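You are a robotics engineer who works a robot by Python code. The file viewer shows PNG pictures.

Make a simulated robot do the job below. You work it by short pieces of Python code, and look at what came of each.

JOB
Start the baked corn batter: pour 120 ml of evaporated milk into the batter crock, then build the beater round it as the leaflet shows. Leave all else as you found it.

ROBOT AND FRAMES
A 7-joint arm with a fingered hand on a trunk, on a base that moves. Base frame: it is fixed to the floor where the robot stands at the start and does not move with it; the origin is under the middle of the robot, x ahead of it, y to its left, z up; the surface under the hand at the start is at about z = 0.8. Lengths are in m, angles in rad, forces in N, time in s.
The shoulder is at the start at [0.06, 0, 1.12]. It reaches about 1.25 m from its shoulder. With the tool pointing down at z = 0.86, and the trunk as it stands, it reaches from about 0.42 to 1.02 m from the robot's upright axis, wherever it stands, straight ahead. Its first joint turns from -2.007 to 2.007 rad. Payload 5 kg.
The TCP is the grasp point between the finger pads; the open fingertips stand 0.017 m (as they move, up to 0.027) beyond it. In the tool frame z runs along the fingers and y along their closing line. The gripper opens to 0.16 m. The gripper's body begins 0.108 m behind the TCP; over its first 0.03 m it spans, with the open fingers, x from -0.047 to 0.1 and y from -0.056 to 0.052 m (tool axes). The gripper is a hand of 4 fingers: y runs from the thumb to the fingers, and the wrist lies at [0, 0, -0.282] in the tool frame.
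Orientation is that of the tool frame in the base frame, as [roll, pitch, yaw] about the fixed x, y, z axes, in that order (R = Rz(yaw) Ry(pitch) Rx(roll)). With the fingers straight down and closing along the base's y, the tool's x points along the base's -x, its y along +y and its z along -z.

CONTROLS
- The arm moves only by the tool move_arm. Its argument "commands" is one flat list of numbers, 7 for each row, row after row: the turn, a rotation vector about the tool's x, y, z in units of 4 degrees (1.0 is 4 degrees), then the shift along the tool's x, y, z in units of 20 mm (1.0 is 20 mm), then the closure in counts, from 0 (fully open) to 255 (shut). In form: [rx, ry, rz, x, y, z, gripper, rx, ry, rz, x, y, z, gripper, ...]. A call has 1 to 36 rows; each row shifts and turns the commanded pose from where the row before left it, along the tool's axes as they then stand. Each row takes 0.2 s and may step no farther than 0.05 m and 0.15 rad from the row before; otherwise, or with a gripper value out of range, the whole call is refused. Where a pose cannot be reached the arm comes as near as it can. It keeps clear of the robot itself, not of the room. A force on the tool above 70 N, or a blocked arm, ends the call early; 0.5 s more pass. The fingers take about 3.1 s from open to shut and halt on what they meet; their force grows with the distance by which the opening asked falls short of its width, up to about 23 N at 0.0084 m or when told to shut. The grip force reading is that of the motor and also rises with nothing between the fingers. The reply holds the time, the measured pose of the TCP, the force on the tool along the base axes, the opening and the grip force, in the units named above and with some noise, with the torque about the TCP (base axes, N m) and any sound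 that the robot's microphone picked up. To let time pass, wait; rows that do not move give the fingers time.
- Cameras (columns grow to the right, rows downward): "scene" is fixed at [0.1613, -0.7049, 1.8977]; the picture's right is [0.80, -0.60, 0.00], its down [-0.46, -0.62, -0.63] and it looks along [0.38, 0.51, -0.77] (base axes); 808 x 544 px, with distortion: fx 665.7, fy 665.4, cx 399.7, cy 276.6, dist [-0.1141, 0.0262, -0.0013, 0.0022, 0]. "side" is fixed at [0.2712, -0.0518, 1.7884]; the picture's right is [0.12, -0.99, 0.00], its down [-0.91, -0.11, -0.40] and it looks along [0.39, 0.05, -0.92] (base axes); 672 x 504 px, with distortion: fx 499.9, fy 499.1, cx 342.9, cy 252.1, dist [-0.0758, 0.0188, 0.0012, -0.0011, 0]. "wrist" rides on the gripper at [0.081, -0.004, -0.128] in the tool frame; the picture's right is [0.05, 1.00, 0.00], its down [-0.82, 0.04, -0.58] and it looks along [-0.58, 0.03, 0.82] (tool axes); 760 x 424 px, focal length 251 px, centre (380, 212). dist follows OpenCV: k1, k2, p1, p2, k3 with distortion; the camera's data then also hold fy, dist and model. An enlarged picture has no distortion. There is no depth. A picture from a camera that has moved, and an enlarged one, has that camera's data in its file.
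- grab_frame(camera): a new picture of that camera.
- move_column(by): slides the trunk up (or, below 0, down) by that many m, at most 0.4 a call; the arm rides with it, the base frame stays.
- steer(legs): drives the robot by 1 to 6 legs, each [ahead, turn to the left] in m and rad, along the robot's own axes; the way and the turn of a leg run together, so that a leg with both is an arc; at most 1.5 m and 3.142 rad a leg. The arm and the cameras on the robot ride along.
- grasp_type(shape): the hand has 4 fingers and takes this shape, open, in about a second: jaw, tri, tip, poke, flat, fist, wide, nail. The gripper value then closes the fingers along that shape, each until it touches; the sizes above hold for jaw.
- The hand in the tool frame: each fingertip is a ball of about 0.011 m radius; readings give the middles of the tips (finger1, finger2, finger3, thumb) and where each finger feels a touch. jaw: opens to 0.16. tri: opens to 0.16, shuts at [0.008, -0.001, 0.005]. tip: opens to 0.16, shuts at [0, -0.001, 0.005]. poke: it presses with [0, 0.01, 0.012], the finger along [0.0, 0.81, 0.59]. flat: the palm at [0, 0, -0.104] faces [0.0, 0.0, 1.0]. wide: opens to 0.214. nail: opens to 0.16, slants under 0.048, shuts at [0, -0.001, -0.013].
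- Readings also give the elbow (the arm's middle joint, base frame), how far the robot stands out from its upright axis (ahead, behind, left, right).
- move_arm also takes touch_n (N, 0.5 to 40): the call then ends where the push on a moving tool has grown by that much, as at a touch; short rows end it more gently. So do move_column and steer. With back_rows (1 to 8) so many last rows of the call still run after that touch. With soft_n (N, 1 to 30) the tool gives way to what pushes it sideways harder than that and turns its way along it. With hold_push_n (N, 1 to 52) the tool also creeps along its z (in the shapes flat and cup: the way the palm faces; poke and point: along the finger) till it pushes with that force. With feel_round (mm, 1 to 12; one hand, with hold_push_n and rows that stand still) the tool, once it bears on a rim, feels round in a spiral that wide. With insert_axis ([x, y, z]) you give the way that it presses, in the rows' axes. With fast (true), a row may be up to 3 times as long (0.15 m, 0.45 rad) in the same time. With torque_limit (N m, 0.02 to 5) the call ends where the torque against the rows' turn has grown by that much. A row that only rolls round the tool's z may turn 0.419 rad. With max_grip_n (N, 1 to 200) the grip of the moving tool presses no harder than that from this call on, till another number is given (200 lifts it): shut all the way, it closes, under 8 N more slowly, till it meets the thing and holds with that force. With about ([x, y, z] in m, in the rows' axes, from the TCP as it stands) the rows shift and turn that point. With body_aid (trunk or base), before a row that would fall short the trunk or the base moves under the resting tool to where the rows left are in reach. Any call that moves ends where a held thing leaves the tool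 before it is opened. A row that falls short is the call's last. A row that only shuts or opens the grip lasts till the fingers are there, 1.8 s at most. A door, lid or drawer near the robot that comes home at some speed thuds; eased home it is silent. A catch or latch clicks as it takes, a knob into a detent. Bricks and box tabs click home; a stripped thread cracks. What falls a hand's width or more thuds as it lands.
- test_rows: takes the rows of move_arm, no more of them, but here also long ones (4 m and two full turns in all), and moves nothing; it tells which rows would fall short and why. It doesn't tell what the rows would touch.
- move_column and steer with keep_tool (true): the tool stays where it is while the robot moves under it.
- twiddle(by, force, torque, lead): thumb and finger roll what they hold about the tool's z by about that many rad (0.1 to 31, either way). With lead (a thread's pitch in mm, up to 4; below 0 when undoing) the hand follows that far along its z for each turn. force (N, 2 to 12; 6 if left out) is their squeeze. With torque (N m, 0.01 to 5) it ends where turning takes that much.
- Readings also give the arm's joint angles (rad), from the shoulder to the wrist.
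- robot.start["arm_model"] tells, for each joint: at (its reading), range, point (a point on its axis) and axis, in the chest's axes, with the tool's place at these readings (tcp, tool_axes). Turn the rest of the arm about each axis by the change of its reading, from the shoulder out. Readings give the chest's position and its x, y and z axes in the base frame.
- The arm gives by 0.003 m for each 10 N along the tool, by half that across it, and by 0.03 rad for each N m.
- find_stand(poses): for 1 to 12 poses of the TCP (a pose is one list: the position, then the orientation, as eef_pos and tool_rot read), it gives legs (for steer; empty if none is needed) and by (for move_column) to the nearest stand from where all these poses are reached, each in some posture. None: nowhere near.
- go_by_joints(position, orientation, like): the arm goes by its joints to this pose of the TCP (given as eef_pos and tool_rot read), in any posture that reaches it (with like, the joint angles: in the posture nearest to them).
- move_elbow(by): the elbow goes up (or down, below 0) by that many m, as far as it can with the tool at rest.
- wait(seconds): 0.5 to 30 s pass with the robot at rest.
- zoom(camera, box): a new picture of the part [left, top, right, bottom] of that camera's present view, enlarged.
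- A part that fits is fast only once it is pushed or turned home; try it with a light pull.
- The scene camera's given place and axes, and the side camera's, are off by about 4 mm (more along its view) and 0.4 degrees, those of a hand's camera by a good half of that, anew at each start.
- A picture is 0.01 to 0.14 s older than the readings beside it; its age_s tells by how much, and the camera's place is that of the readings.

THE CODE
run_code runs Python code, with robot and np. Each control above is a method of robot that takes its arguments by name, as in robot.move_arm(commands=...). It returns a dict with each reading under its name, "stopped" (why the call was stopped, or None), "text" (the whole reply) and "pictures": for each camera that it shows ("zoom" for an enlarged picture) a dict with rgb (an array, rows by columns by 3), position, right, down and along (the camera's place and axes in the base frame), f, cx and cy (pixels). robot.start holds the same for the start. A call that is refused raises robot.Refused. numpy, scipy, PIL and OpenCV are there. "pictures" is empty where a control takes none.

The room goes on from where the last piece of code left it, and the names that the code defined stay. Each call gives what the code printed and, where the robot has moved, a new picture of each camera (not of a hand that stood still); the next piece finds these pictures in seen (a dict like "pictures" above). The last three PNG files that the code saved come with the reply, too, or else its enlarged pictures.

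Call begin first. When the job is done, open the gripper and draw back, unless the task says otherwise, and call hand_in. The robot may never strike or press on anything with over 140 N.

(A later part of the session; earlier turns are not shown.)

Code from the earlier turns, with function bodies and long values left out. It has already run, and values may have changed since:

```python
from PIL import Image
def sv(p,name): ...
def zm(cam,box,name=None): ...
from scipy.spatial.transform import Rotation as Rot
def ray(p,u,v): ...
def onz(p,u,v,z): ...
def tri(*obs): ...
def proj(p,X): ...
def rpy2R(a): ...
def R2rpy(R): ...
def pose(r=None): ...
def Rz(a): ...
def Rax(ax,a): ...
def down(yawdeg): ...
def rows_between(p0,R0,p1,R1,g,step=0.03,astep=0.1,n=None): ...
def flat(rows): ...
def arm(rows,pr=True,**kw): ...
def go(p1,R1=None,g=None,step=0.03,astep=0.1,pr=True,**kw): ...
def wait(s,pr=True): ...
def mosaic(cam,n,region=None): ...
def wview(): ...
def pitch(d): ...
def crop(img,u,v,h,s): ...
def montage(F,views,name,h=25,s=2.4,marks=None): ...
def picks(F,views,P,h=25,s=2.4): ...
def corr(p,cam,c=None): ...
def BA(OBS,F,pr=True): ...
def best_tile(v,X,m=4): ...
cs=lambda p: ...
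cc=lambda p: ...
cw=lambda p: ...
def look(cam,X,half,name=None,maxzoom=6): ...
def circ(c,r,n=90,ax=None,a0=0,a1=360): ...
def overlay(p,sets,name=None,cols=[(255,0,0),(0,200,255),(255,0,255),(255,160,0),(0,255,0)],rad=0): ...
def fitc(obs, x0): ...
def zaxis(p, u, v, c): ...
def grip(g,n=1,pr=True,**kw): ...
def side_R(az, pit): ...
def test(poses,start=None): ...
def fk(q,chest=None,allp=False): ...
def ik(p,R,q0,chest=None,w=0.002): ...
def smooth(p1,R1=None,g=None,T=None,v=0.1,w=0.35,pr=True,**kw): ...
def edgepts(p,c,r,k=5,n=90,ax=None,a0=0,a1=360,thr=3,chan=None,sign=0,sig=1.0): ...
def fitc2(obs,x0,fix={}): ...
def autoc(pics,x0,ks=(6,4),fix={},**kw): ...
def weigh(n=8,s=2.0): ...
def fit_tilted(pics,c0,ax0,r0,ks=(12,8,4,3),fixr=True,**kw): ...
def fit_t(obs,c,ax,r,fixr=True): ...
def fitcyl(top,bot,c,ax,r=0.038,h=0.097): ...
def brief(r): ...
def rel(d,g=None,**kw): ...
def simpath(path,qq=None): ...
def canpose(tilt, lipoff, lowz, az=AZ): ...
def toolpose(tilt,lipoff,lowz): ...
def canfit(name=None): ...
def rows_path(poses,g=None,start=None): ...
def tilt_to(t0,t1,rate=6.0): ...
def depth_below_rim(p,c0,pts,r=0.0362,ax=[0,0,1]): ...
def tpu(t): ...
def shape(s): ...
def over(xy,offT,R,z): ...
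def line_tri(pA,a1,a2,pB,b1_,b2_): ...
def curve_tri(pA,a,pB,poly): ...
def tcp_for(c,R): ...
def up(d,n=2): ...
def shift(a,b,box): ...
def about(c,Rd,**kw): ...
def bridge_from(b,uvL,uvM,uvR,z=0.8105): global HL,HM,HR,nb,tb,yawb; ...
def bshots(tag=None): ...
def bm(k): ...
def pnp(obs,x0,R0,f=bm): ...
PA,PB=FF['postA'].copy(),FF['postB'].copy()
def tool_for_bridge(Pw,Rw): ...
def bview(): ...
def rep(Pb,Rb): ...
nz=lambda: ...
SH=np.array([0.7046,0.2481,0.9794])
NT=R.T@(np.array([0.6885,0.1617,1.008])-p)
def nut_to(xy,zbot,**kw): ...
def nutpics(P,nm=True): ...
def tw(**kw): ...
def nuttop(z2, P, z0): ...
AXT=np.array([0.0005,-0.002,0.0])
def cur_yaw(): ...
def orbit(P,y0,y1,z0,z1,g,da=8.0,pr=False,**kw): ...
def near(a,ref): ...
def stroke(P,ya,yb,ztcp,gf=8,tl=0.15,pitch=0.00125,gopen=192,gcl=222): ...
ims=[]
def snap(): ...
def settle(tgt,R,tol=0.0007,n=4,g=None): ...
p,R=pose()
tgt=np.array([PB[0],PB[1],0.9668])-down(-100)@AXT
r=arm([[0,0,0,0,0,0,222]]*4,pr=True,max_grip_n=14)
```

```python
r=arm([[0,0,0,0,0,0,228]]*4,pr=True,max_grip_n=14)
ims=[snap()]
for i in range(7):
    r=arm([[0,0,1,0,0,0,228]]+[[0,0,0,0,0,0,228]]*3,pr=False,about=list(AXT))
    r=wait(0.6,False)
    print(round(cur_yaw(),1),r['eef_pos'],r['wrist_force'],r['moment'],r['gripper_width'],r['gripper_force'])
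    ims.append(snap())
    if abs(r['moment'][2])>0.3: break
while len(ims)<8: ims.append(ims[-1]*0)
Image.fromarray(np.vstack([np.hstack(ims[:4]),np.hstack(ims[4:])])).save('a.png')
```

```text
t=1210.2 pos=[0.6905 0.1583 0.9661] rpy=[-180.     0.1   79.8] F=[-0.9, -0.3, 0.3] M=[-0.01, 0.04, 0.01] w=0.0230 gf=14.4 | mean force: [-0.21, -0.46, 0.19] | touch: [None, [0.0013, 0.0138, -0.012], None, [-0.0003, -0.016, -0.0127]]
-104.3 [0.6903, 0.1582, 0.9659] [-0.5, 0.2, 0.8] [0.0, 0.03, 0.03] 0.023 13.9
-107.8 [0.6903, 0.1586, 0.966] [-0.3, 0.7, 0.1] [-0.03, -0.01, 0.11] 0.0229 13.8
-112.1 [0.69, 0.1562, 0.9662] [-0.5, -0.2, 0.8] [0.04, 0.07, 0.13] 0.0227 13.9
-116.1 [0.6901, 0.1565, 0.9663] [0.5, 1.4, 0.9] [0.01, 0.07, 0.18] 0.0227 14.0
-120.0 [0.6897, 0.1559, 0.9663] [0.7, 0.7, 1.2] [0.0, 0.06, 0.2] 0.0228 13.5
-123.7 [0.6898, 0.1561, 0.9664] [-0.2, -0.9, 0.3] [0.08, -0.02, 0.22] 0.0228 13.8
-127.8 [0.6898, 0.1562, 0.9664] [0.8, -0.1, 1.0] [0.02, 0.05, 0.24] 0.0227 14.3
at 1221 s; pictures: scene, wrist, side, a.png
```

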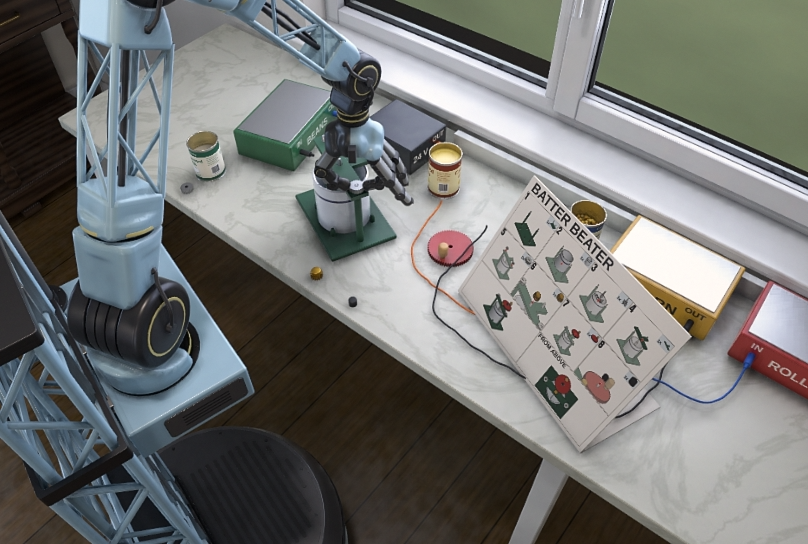

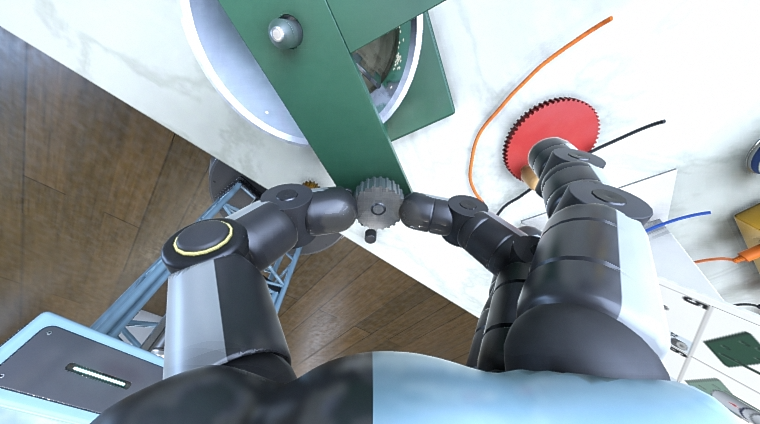

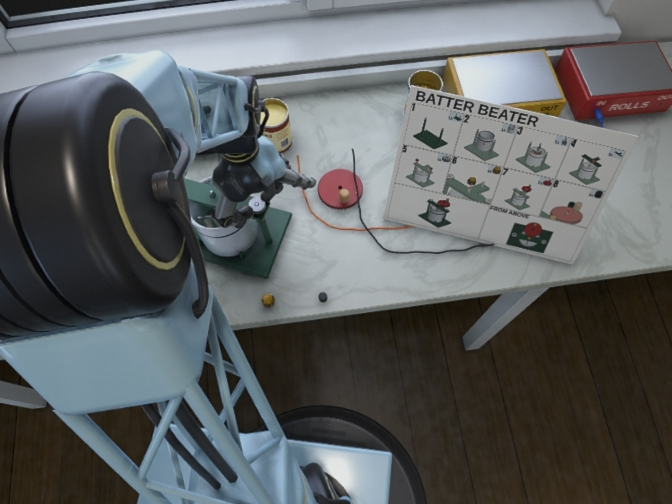

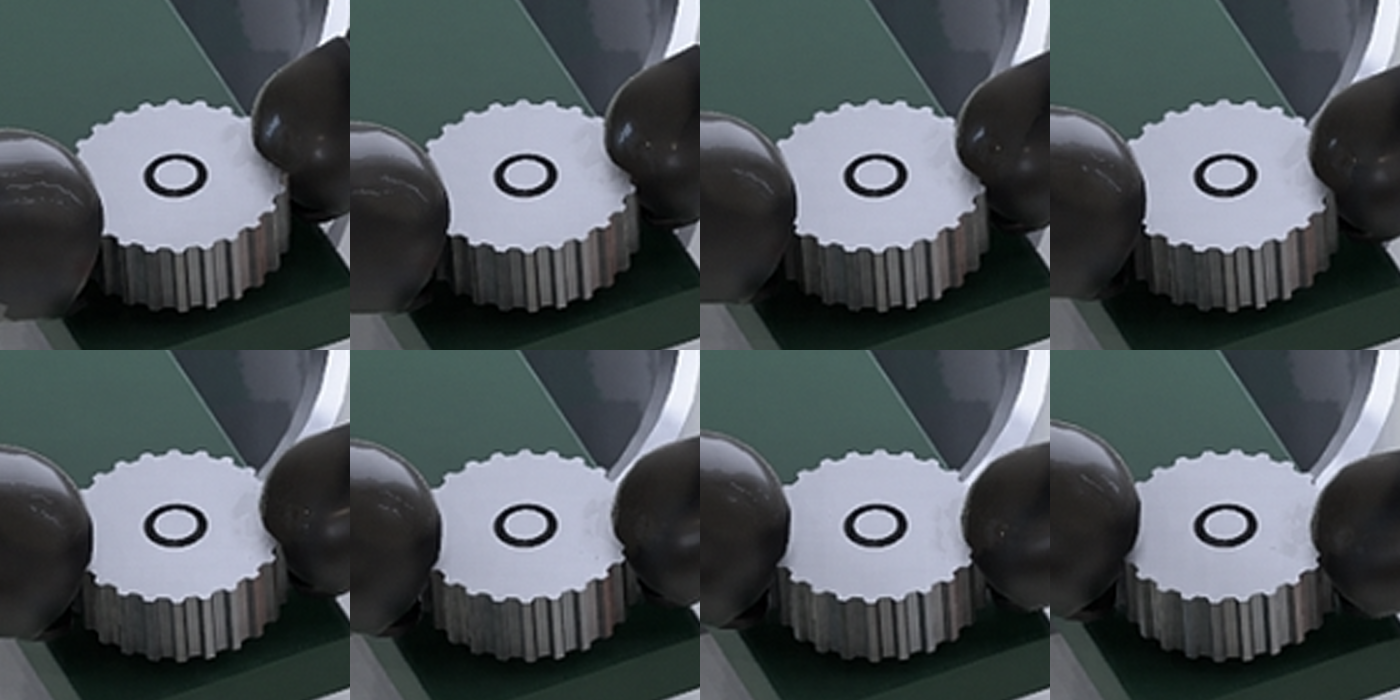

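```python
r=arm([[0,0,-1.5,0,0,0,228]]+[[0,0,0,0,0,0,228]]*2,pr=True,about=list(AXT))
grip(188,3,True)
up(0.03,3)
smooth([0.70,0.25,1.08],down(-100))
z=look('scene',[0.72,0.24,0.965],0.09,'a.png')
z=zm('scene',[460,230,680,440],'b.png')
```

```text
t=1221.4 pos=[0.6899 0.1562 0.9663] rpy=[-179.6    0.2   57.6] F=[0.7, 1.2, 1.4] M=[0.01, 0.01, 0.02] w=0.0224 gf=14.0 | mean force: [0.54, 1.5, 1.33] | touch: [None, [0.0001, 0.0135, -0.0117], None, [0.0001, -0.0158, -0.0117]]
t=1223.5 pos=[0.6898 0.1561 0.966 ] rpy=[-179.7    0.3   57.6] F=[-0.6, 0.6, 0.2] M=[0.0, 0.02, 0.0] w=0.0410 gf=0.0 | mean force: [0.1, 0.15, 0.33]
t=1224.8 pos=[0.6897 0.1582 0.9957] rpy=[-179.7    0.3   57.6] F=[0.1, -0.7, -0.6] M=[-0.01, 0.01, 0.0] w=0.0410 gf=0.0 | mean force: [0.3, -0.09, 0.18]
t=1227.1 pos=[0.7007 0.2474 1.0796] rpy=[179.7   0.2  80. ] F=[-0.2, 0.1, 0.4] M=[-0.02, -0.01, 0.01] w=0.0410 gf=0.1
at 1227 s; pictures: scene, wrist, side, a.png, b.png
```

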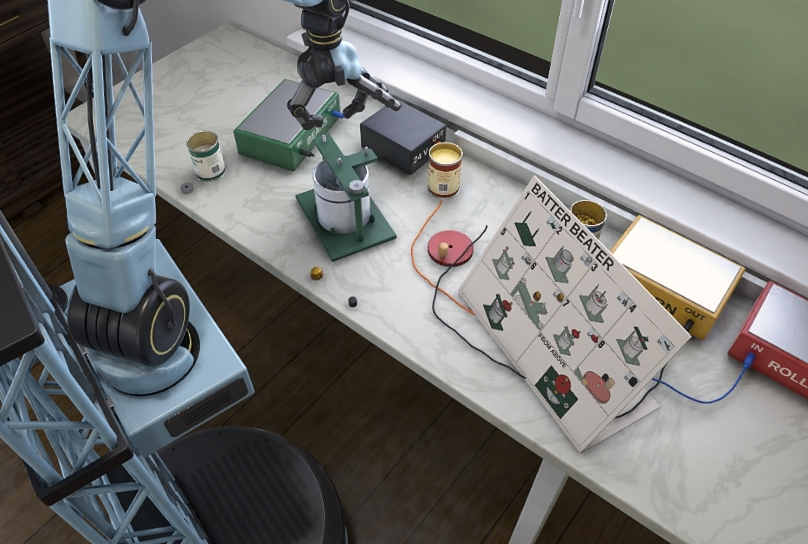

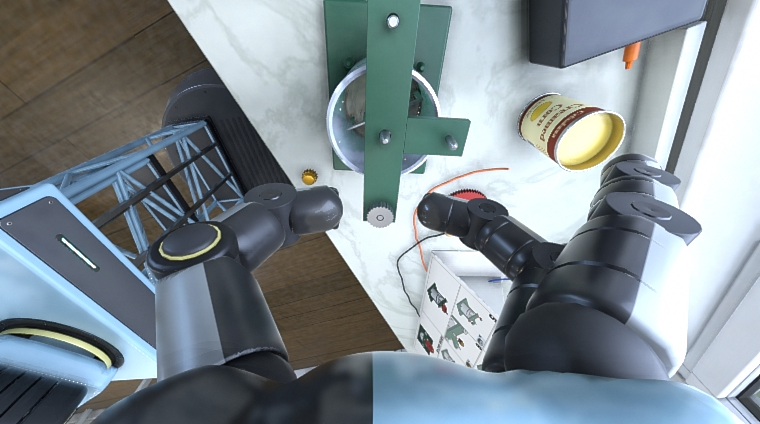

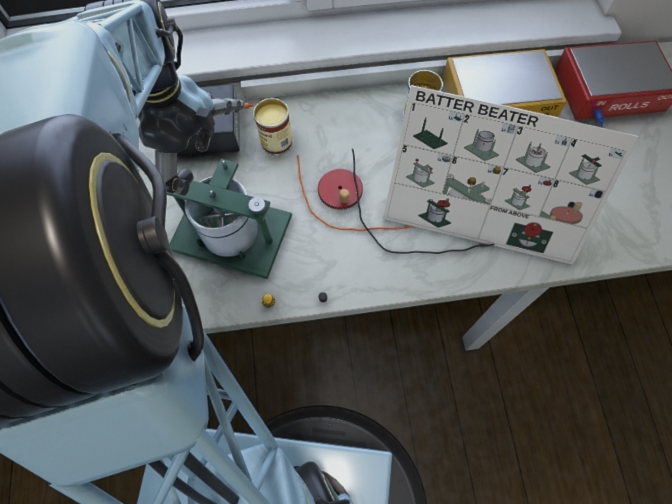

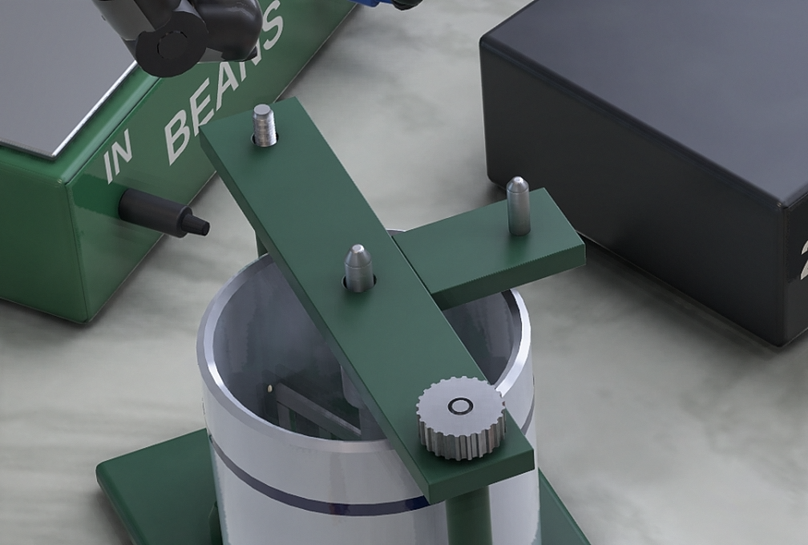

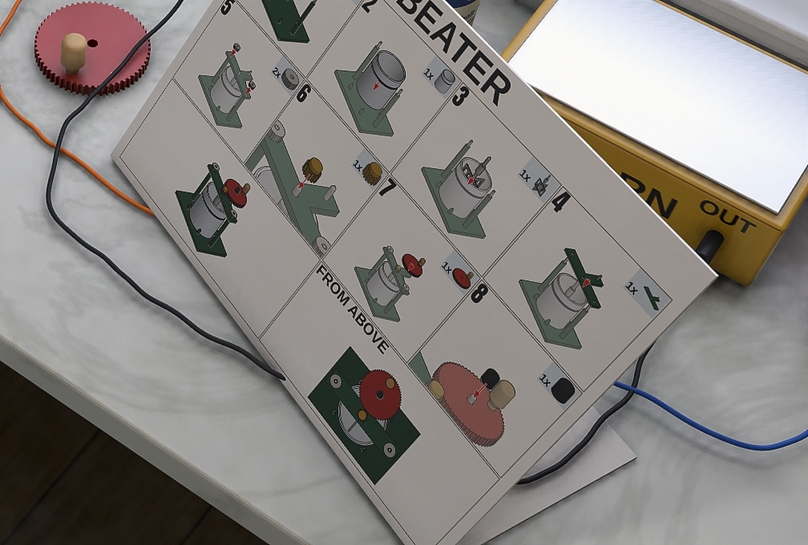

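```python
z=look('scene',[0.72,0.24,0.965],0.09)
print(proj(z,np.array([PA,PB,SH,[0.766,0.237,0.984]])))
zA=look('scene',PA,0.02); overlay(zA,[np.array([PA,PA-[0,0,0.013]])],'a.png')
zN=look('scene',[0.4476,0.56,0.813],0.05); overlay(zN,[np.array([[0.4476,0.56,0.813]])],'b.png')
print(AXT,NT)
```

```text
[[260.8566 108.5685]
 [459.6426 405.1819]
 [355.2249 248.793 ]
 [513.6208 188.2772]]
[ 0.0005 -0.002   0.    ] [ 0.0018 -0.0017 -0.0132]
at 1227 s; pictures: a.png, b.png
```

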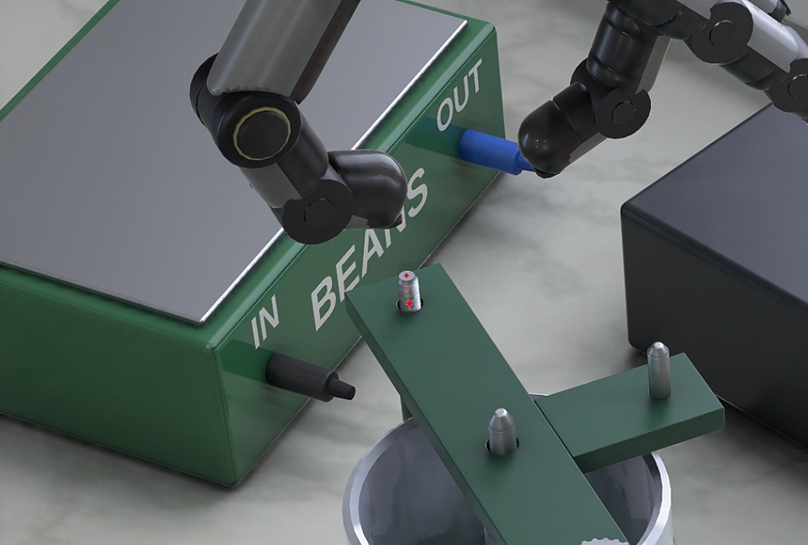

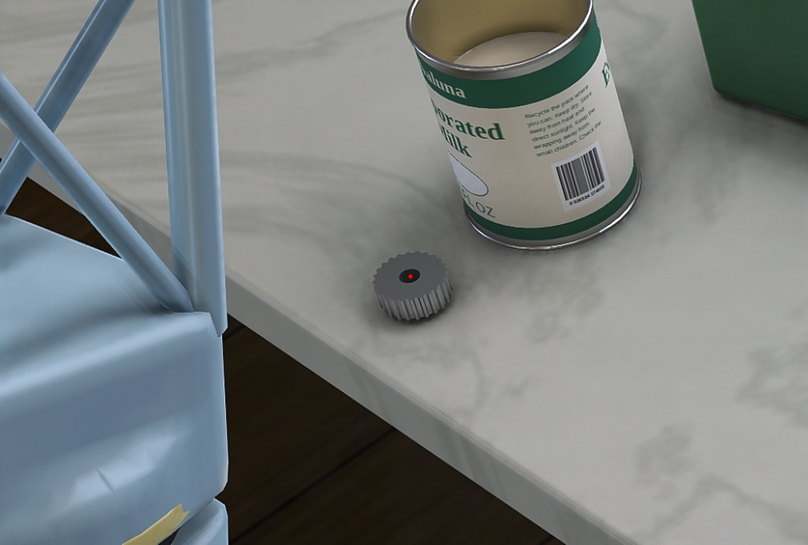

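```python
N2=np.array([0.4476,0.560,0.813])
R2=down(22)
path=[([0.58,0.40,1.08],down(-40)),([0.4476,0.56,1.03],R2),([0.4476,0.56,0.80],R2)]
test(path); simpath(path)
```

```text
8 every row is in reach
fingertips at the last pose, as now bent (base frame): [[0.371, 0.666, 0.818], [0.434, 0.591, 0.815], [0.427, 0.689, 0.818], [0.459, 0.531, 0.816]]
[0.58 0.4  1.08] [-0.75  0.25  0.04  1.94 -0.01  0.95 -0.08] 0.0 [[0.3, 0.11, 1.59], [0.58, 0.4, 1.36]]
[0.448 0.56  1.03 ] [-0.88  0.41  0.31  1.84 -0.15  0.91 -0.7 ] 0.0 [[0.32, 0.19, 1.56], [0.45, 0.56, 1.31]]
[0.448 0.56  0.8  ] [-0.97  0.73  0.2   1.92 -0.27  0.51 -0.6 ] 0.0 [[0.38, 0.31, 1.46], [0.45, 0.56, 1.08]]
at 1227 s; pictures: scene, wrist, side
```

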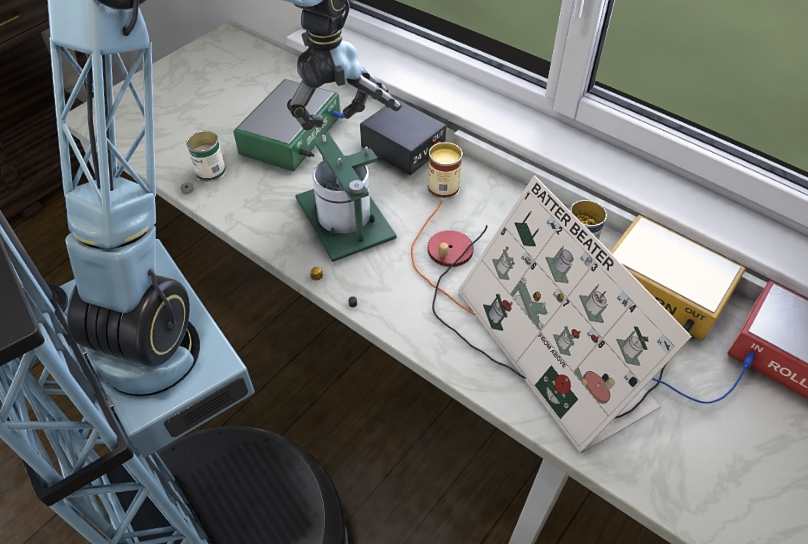

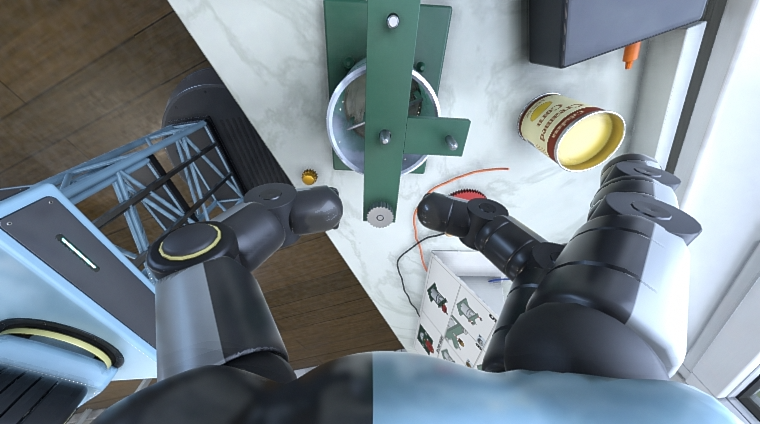

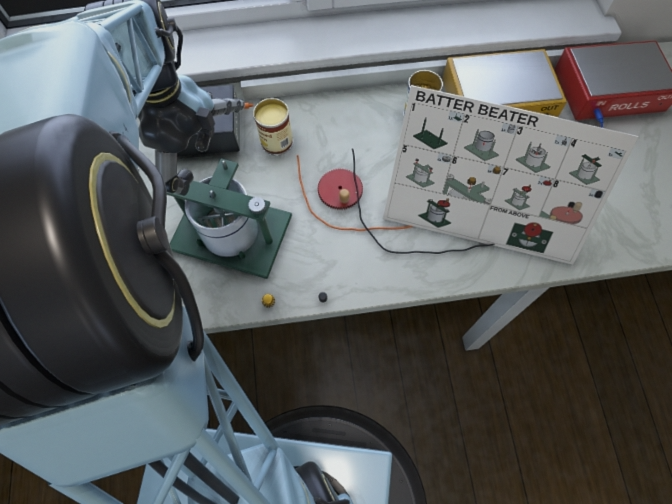

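```python
smooth([0.4476,0.56,1.03],R2,w=0.6)
smooth([0.4476,0.56,0.93],R2)
zs=look('scene',[0.47,0.57,0.86],0.12,'a.png')
```

```text
t=1233.8 pos=[0.4454 0.5607 1.0325] rpy=[ 179.9    0.1 -157.8] F=[0.0, -0.3, -0.4] M=[0.05, -0.01, 0.0] w=0.0410 gf=0.0
t=1235.9 pos=[0.4493 0.5612 0.9298] rpy=[ 179.9    0.1 -157.8] F=[-0.1, -0.5, -0.7] M=[0.0, -0.02, 0.0] w=0.0410 gf=0.0
at 1236 s; pictures: scene, wrist, side, a.png
```

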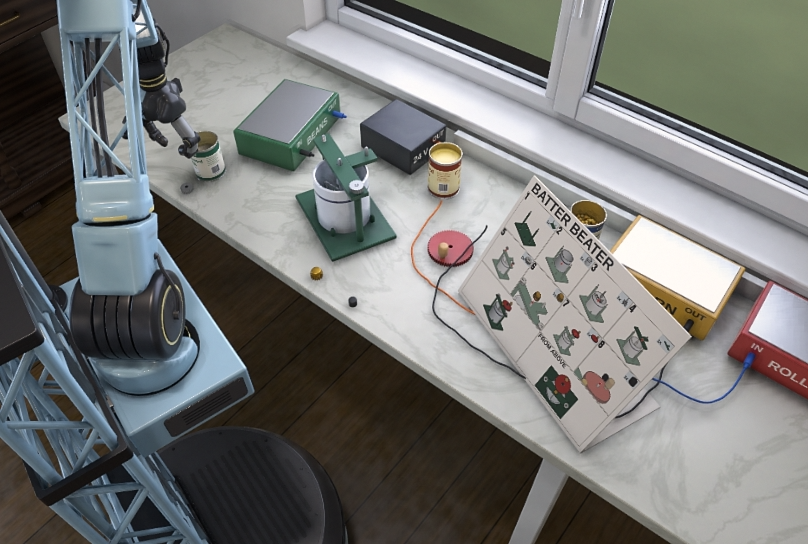

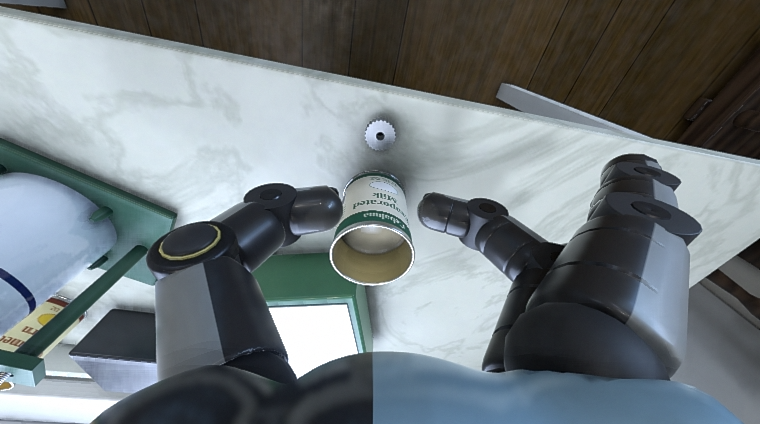

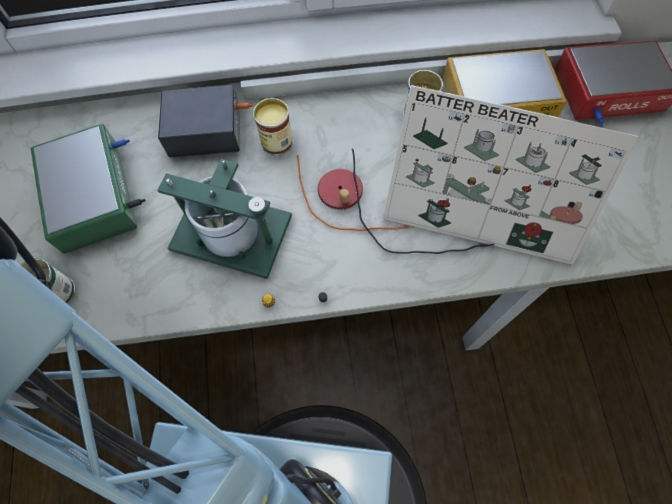

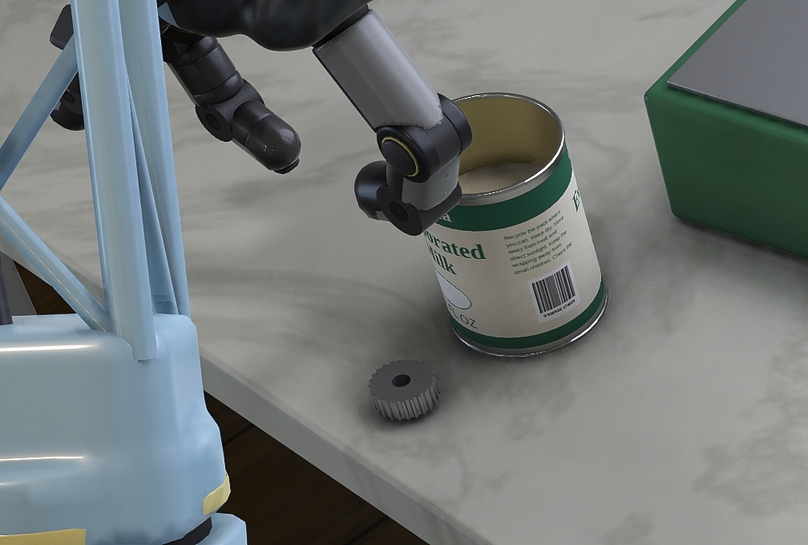

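```python
wn=look('wrist',N2,0.03,'a.png')
wc=look('wrist',[0.526,0.589,0.90],0.05)
print(autoc([wc,zs],[0.526,0.589,0.90,0.037],ks=(10,6,4)))
x,e,n=autoc([wc,zs],[0.526,0.589,0.90,0.037],ks=(10,6,4)); overlay(wc,[circ(x[:3],x[3],90)],'b.png')
print(autoc([wn],[0.4476,0.56,0.813,0.0042],ks=(14,8,4),fix={2:0.8125}))
zN=look('scene',N2,0.03)
print(autoc([zN],[0.4476,0.56,0.813,0.0042],ks=(5,4),fix={2:0.8125}))
```

```text
(array([0.5252, 0.5887, 0.8994, 0.0369]), 0.00025, [78, 64])
(array([0.4478, 0.5614, 0.8125, 0.0044]), 0.0, [90])
(array([0.4478, 0.5613, 0.8125, 0.0043]), 1e-05, [90])
at 1236 s; pictures: a.png, b.png
```

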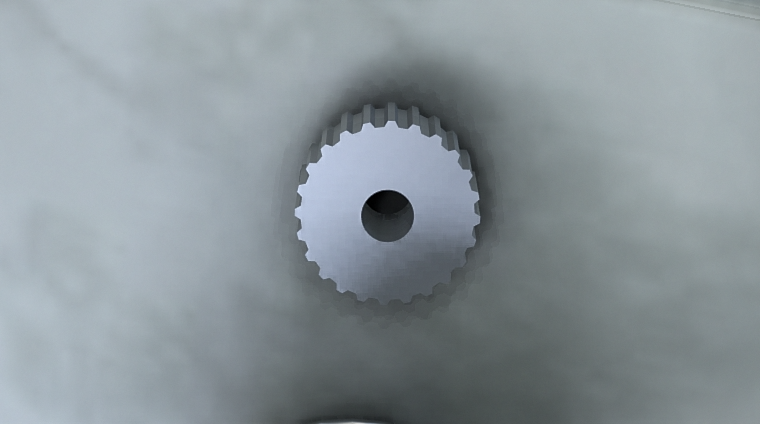

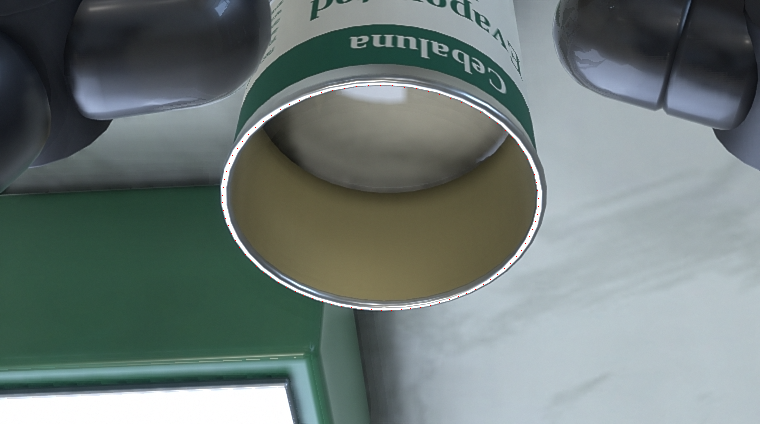

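```python
N2=np.array([0.4478,0.5614,0.8125])
TL=Rot.from_rotvec([0,np.radians(-5),0]).as_matrix()
R2=down(20)@TL
PC=np.array([0.0005,-0.002,-0.008])
t0=np.array([N2[0],N2[1],0.806])-R2@PC
smooth(t0+[0,0,0.06],R2,g=188)
go(t0+[0,0,0.022],R2,touch_n=3)
wait(0.6,False); print(settle(t0+[0,0,0.022],R2))
wn=look('wrist',pose()[0],0.04,'a.png'); zs=look('scene',[0.47,0.57,0.86],0.08,'b.png')
x,e,n=autoc([wn],[N2[0],N2[1],0.8125,0.0043],ks=(14,8,4),fix={2:0.8125}); print(x,e,n)
```

```text
t=1237.4 pos=[0.4478 0.5645 0.8581] rpy=[ 179.9    4.6 -160.1] F=[0.0, 0.1, 0.2] M=[0.02, -0.03, 0.0] w=0.0410 gf=0.0
t=1239.3 pos=[0.4461 0.5628 0.8201] rpy=[-179.8    5.2 -160.1] F=[0.5, -0.4, -0.2] M=[-0.03, 0.02, 0.02] w=0.0410 gf=0.0
[ 0.001   0.0011 -0.0006]
[0.449  0.5613 0.8125 0.0044] 1e-05 [90]
at 1245 s; pictures: scene, wrist, side, a.png, b.png
```

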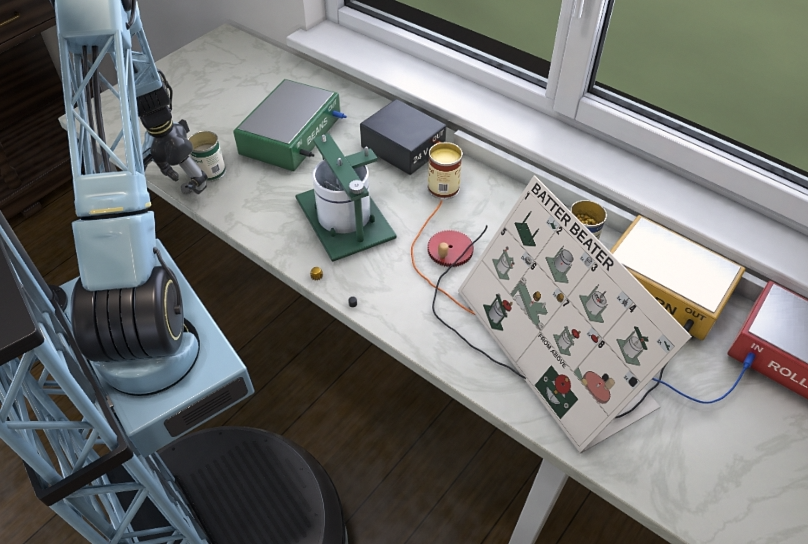

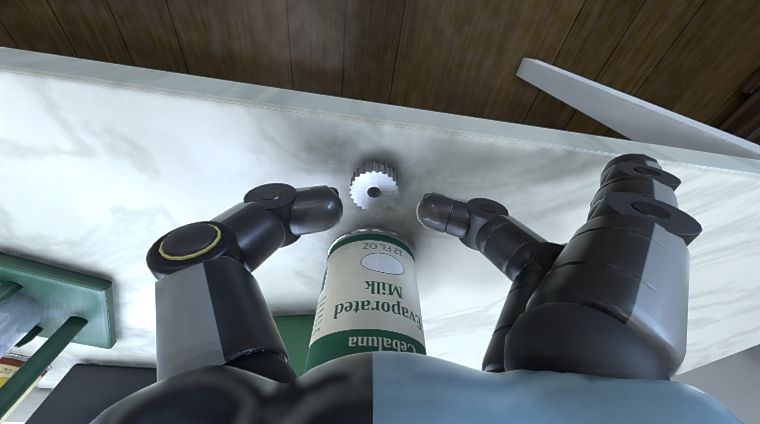

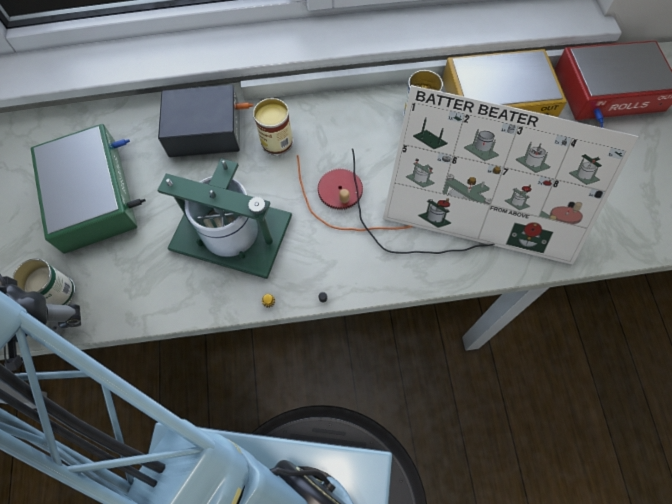

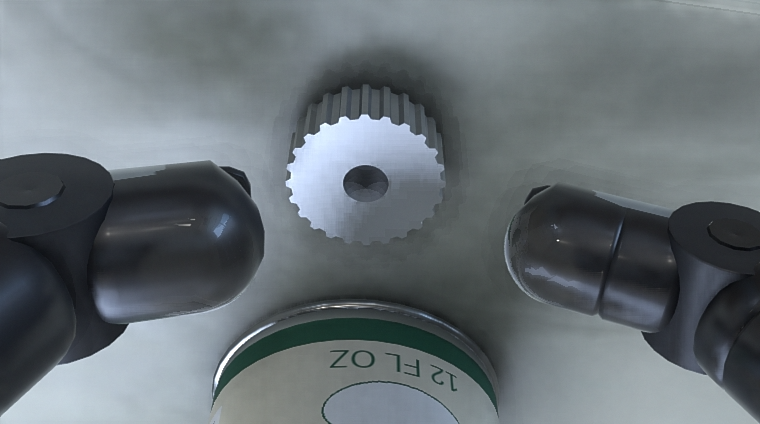

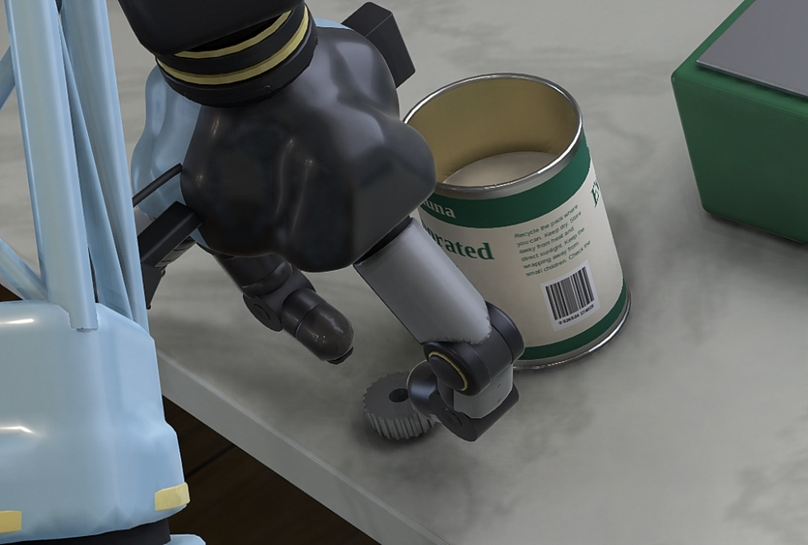

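```python
t0=np.array([0.4487,0.5613,0.806])-R2@PC
print(t0)
r=go(t0+[0,0,-0.003],R2,step=0.004,touch_n=2.5)
r=wait(0.5)
wn=look('wrist',pose()[0],0.04,'a.png')
x,e,n=autoc([wn],[0.449,0.5613,0.8125,0.0043],ks=(14,8,4),fix={2:0.8125}); print(x,e,n)
p,R=pose(); print(R.T@(x[:3]-p), R.T@(x[:3]-[0,0,0.0065]-p))
```

```text
[0.4491 0.5636 0.7981]
t=1246.8 pos=[0.4476 0.5646 0.8001] rpy=[ 179.7    5.  -160.1] F=[-0.3, -0.2, 0.9] M=[0.02, 0.0, 0.0] w=0.0411 gf=0.0 STOP:stopped in row 7: the force on the tool changed by as much as was asked; the commanded pose now lies on the ro | touch: [None, [0.0057, 0.0254, -0.0009], None, None]
t=1247.3 pos=[0.4472 0.5638 0.7997] rpy=[-179.6    4.8 -160. ] F=[0.5, 0.3, 2.7] M=[0.03, 0.01, 0.05] w=0.0417 gf=0.0 | mean force: [0.11, -0.08, 1.3] | touch: [None, [0.0064, 0.0263, -0.0006], None, None]
[0.4473 0.5605 0.8125 0.0044] 0.0 [90]
[-0.     -0.0032 -0.0128] [ 0.0005 -0.0032 -0.0063]
at 1247 s; pictures: scene, wrist, side, a.png
```

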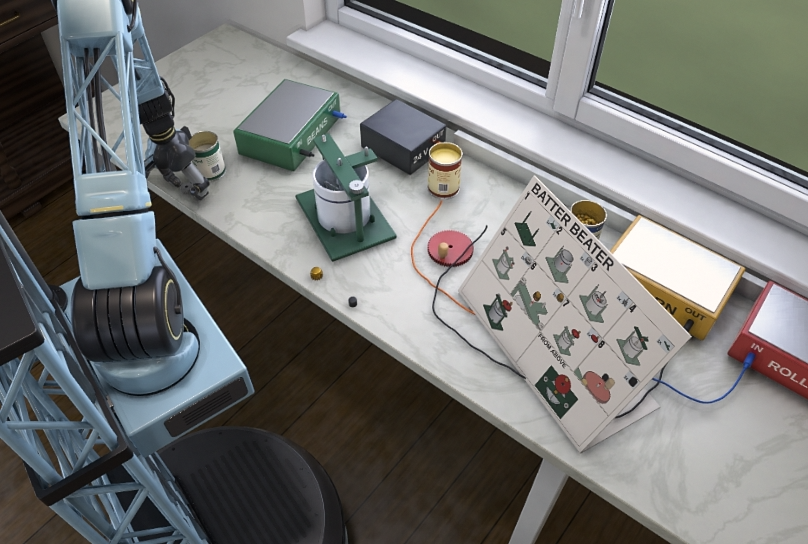

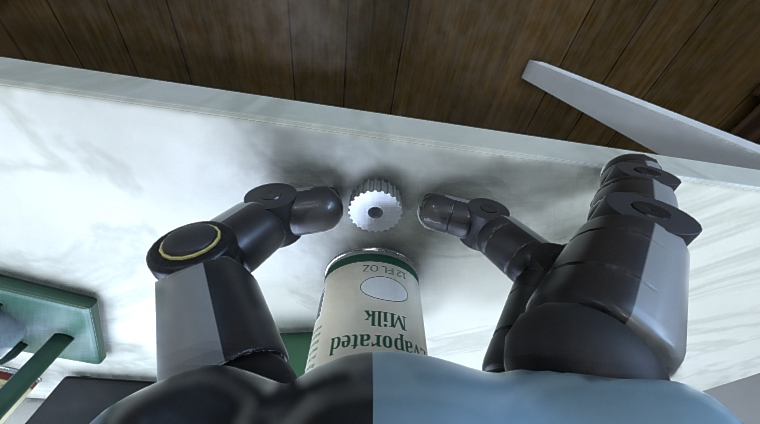

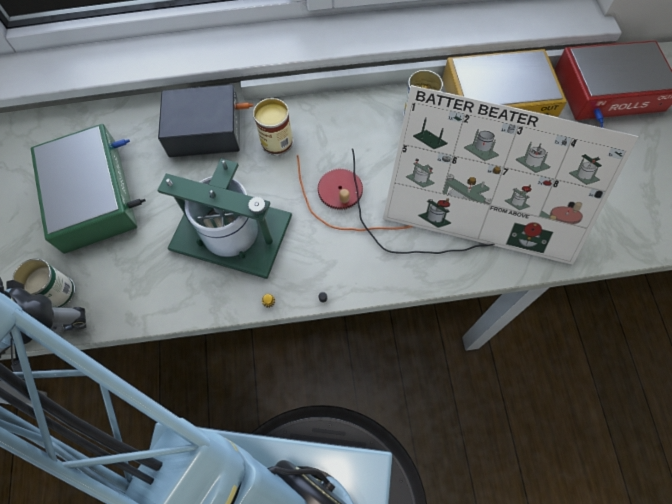

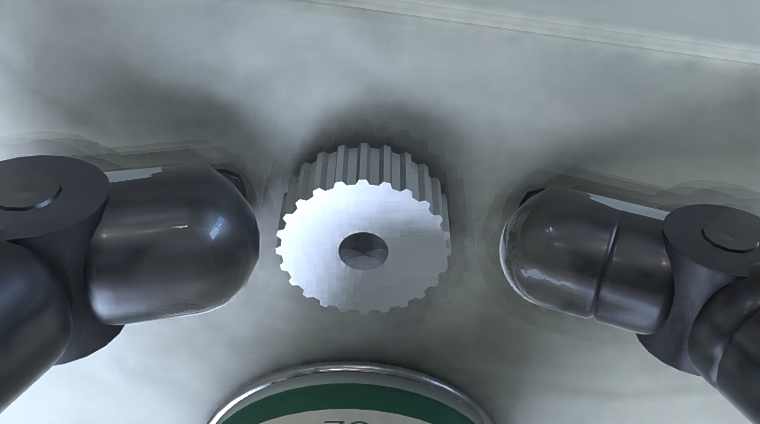

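```python
r=arm([[0,0,0,0,0,0,222]]*5,max_grip_n=7,hold_push_n=3)
r=wait(0.5)
p,R=pose()
for i in range(1): r=up(0.024,3)
wn=look('wrist',pose()[0],0.04,'a.png'); zs=look('scene',pose()[0],0.04,'b.png')
print(r['text'])
```

```text
t=1249.8 pos=[0.4481 0.5657 0.8016] rpy=[ 178.8    4.9 -160.1] F=[-2.0, 2.7, 5.8] M=[0.7, 0.27, 0.07] w=0.0237 gf=7.3 | mean force: [-1.37, 2.39, 5.06] | touch: [[0.0299, 0.1157, 0.0007], [-0.0015, 0.0131, -0.0126], [-0.0297, 0.1085, 0.0066], [0.001, -0.0171, -0.0142]]
t=1250.3 pos=[0.448  0.5659 0.8021] rpy=[ 178.7    5.  -160.1] F=[-2.4, 3.4, 7.6] M=[0.75, 0.29, 0.1] w=0.0237 gf=6.8 | mean force: [-2.37, 3.36, 6.0] | touch: [[0.0301, 0.1131, 0.0019], [-0.0013, 0.013, -0.0115], [-0.0293, 0.1072, 0.0066], [0.0008, -0.017, -0.0134]]
t=1251.7 pos=[0.4489 0.5647 0.8245] rpy=[-179.7    4.8 -160. ] F=[0.0, -0.5, -1.8] M=[0.0, -0.01, -0.02] w=0.0237 gf=6.8 | mean force: [-0.23, -0.19, -0.38] | touch: [None, [-0.0014, 0.0132, -0.0119], None, [0.0017, -0.0173, -0.0148]]
time: 1251.7
eef_pos: [0.4489, 0.5647, 0.8245]
tool_rot: [-3.136, 0.084, -2.792]
wrist_force: [0.0, -0.5, -1.8]
mean force: [-0.23, -0.19, -0.38]
moment: [0.0, -0.01, -0.02]
gripper_width: 0.0237
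gripper_force: 6.8
shape: nail
fingertips: [[0.0296, 0.0952, 0.0042], [-0.0004, 0.021, -0.0124], [-0.0302, 0.106, -0.0004], [0.0005, -0.0271, -0.0148]]
touch: [-, [-0.0014, 0.0132, -0.0119], -, [0.0017, -0.0173, -0.0148]]
joint angles: [-1.038, 0.679, 0.143, 1.951, -0.332, 0.483, -0.482]
elbow: [0.3467, 0.3008, 1.4846]
joints allow a turn about the tool's z of: [4.189, -3.142]
trunk travel left (down, up): [-0.476, 0.514]
robot x, y, heading: [0.118, -0.0005, 0.001]
stands out: [0.374, 0.31, 0.692, 0.35]
chest position: [0.1186, 0.0002, 1.1217]
chest axes: [[1.0, 0.0001, -0.0001], [-0.0001, 1.0, -0.0003], [0.0001, 0.0003, 1.0]]
at 1252 s; pictures: scene, wrist, side, a.png, b.png
```

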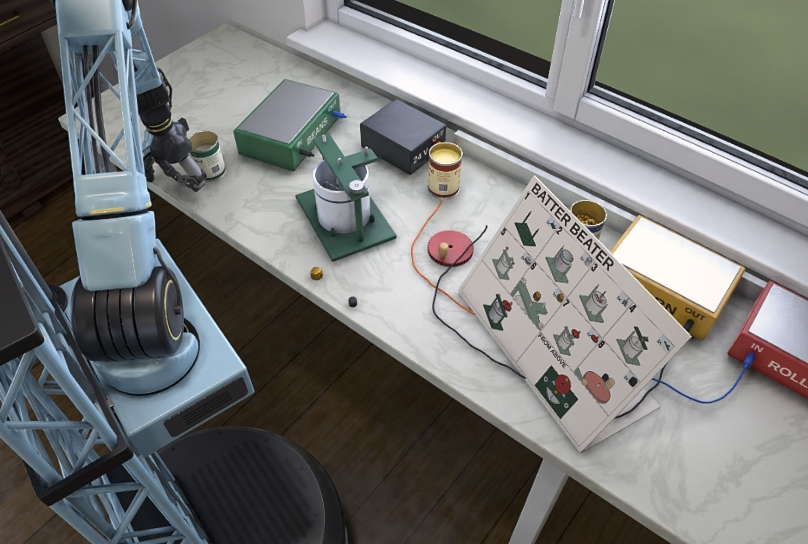

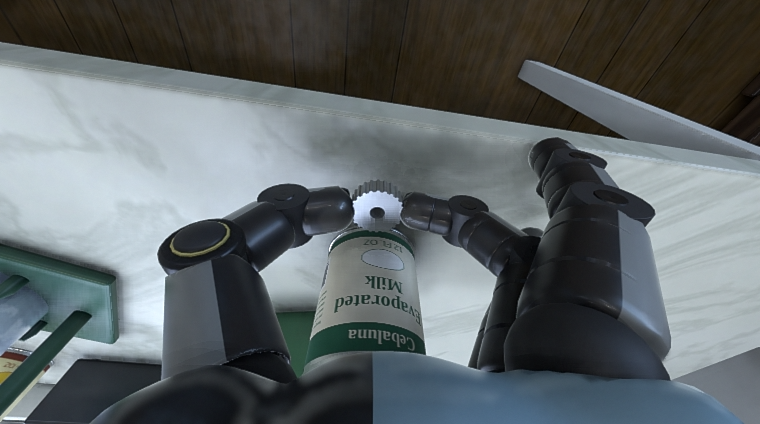

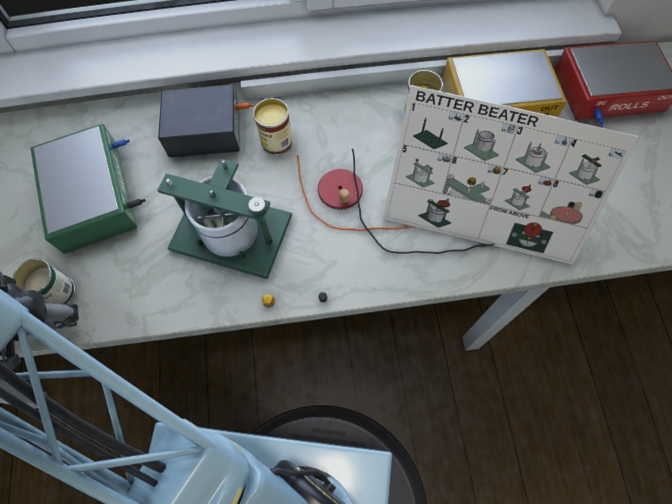

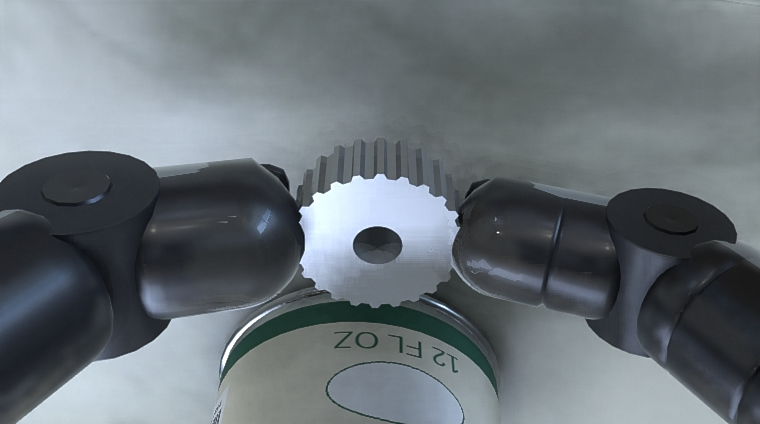

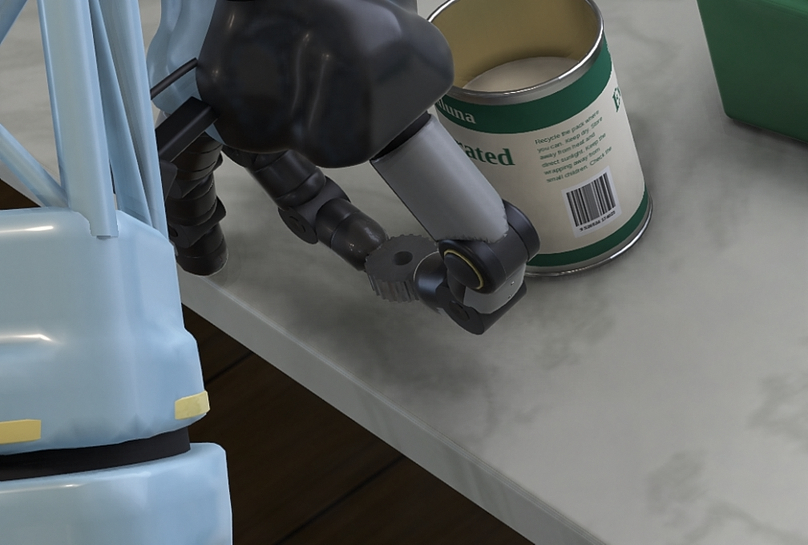

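```python
p,R=pose()
smooth(p+[0,0,0.22],R2,v=0.1)
RN=down(-100)@TL
smooth([PA[0],PA[1],1.04],RN,v=0.1,w=0.6)
wn=look('wrist',pose()[0],0.03,'a.png'); zs=look('scene',pose()[0],0.03,'b.png')
```

```text
t=1255.8 pos=[0.4483 0.5638 1.0429] rpy=[ 180.     5.2 -160. ] F=[-0.3, -0.5, -1.3] M=[0.01, 0.05, 0.0] w=0.0237 gf=7.0 | touch: [None, [-0.0013, 0.0132, -0.0121], None, [0.0008, -0.0171, -0.014]]
t=1261.8 pos=[0.7206 0.336  1.0385] rpy=[-179.6    4.9   80.1] F=[-0.1, -0.2, -0.3] M=[0.0, 0.03, 0.01] w=0.0241 gf=6.8 | touch: [None, [-0.0014, 0.0133, -0.0118], None, [0.0007, -0.0168, -0.0141]]
at 1262 s; pictures: scene, wrist, side, a.png, b.png
```

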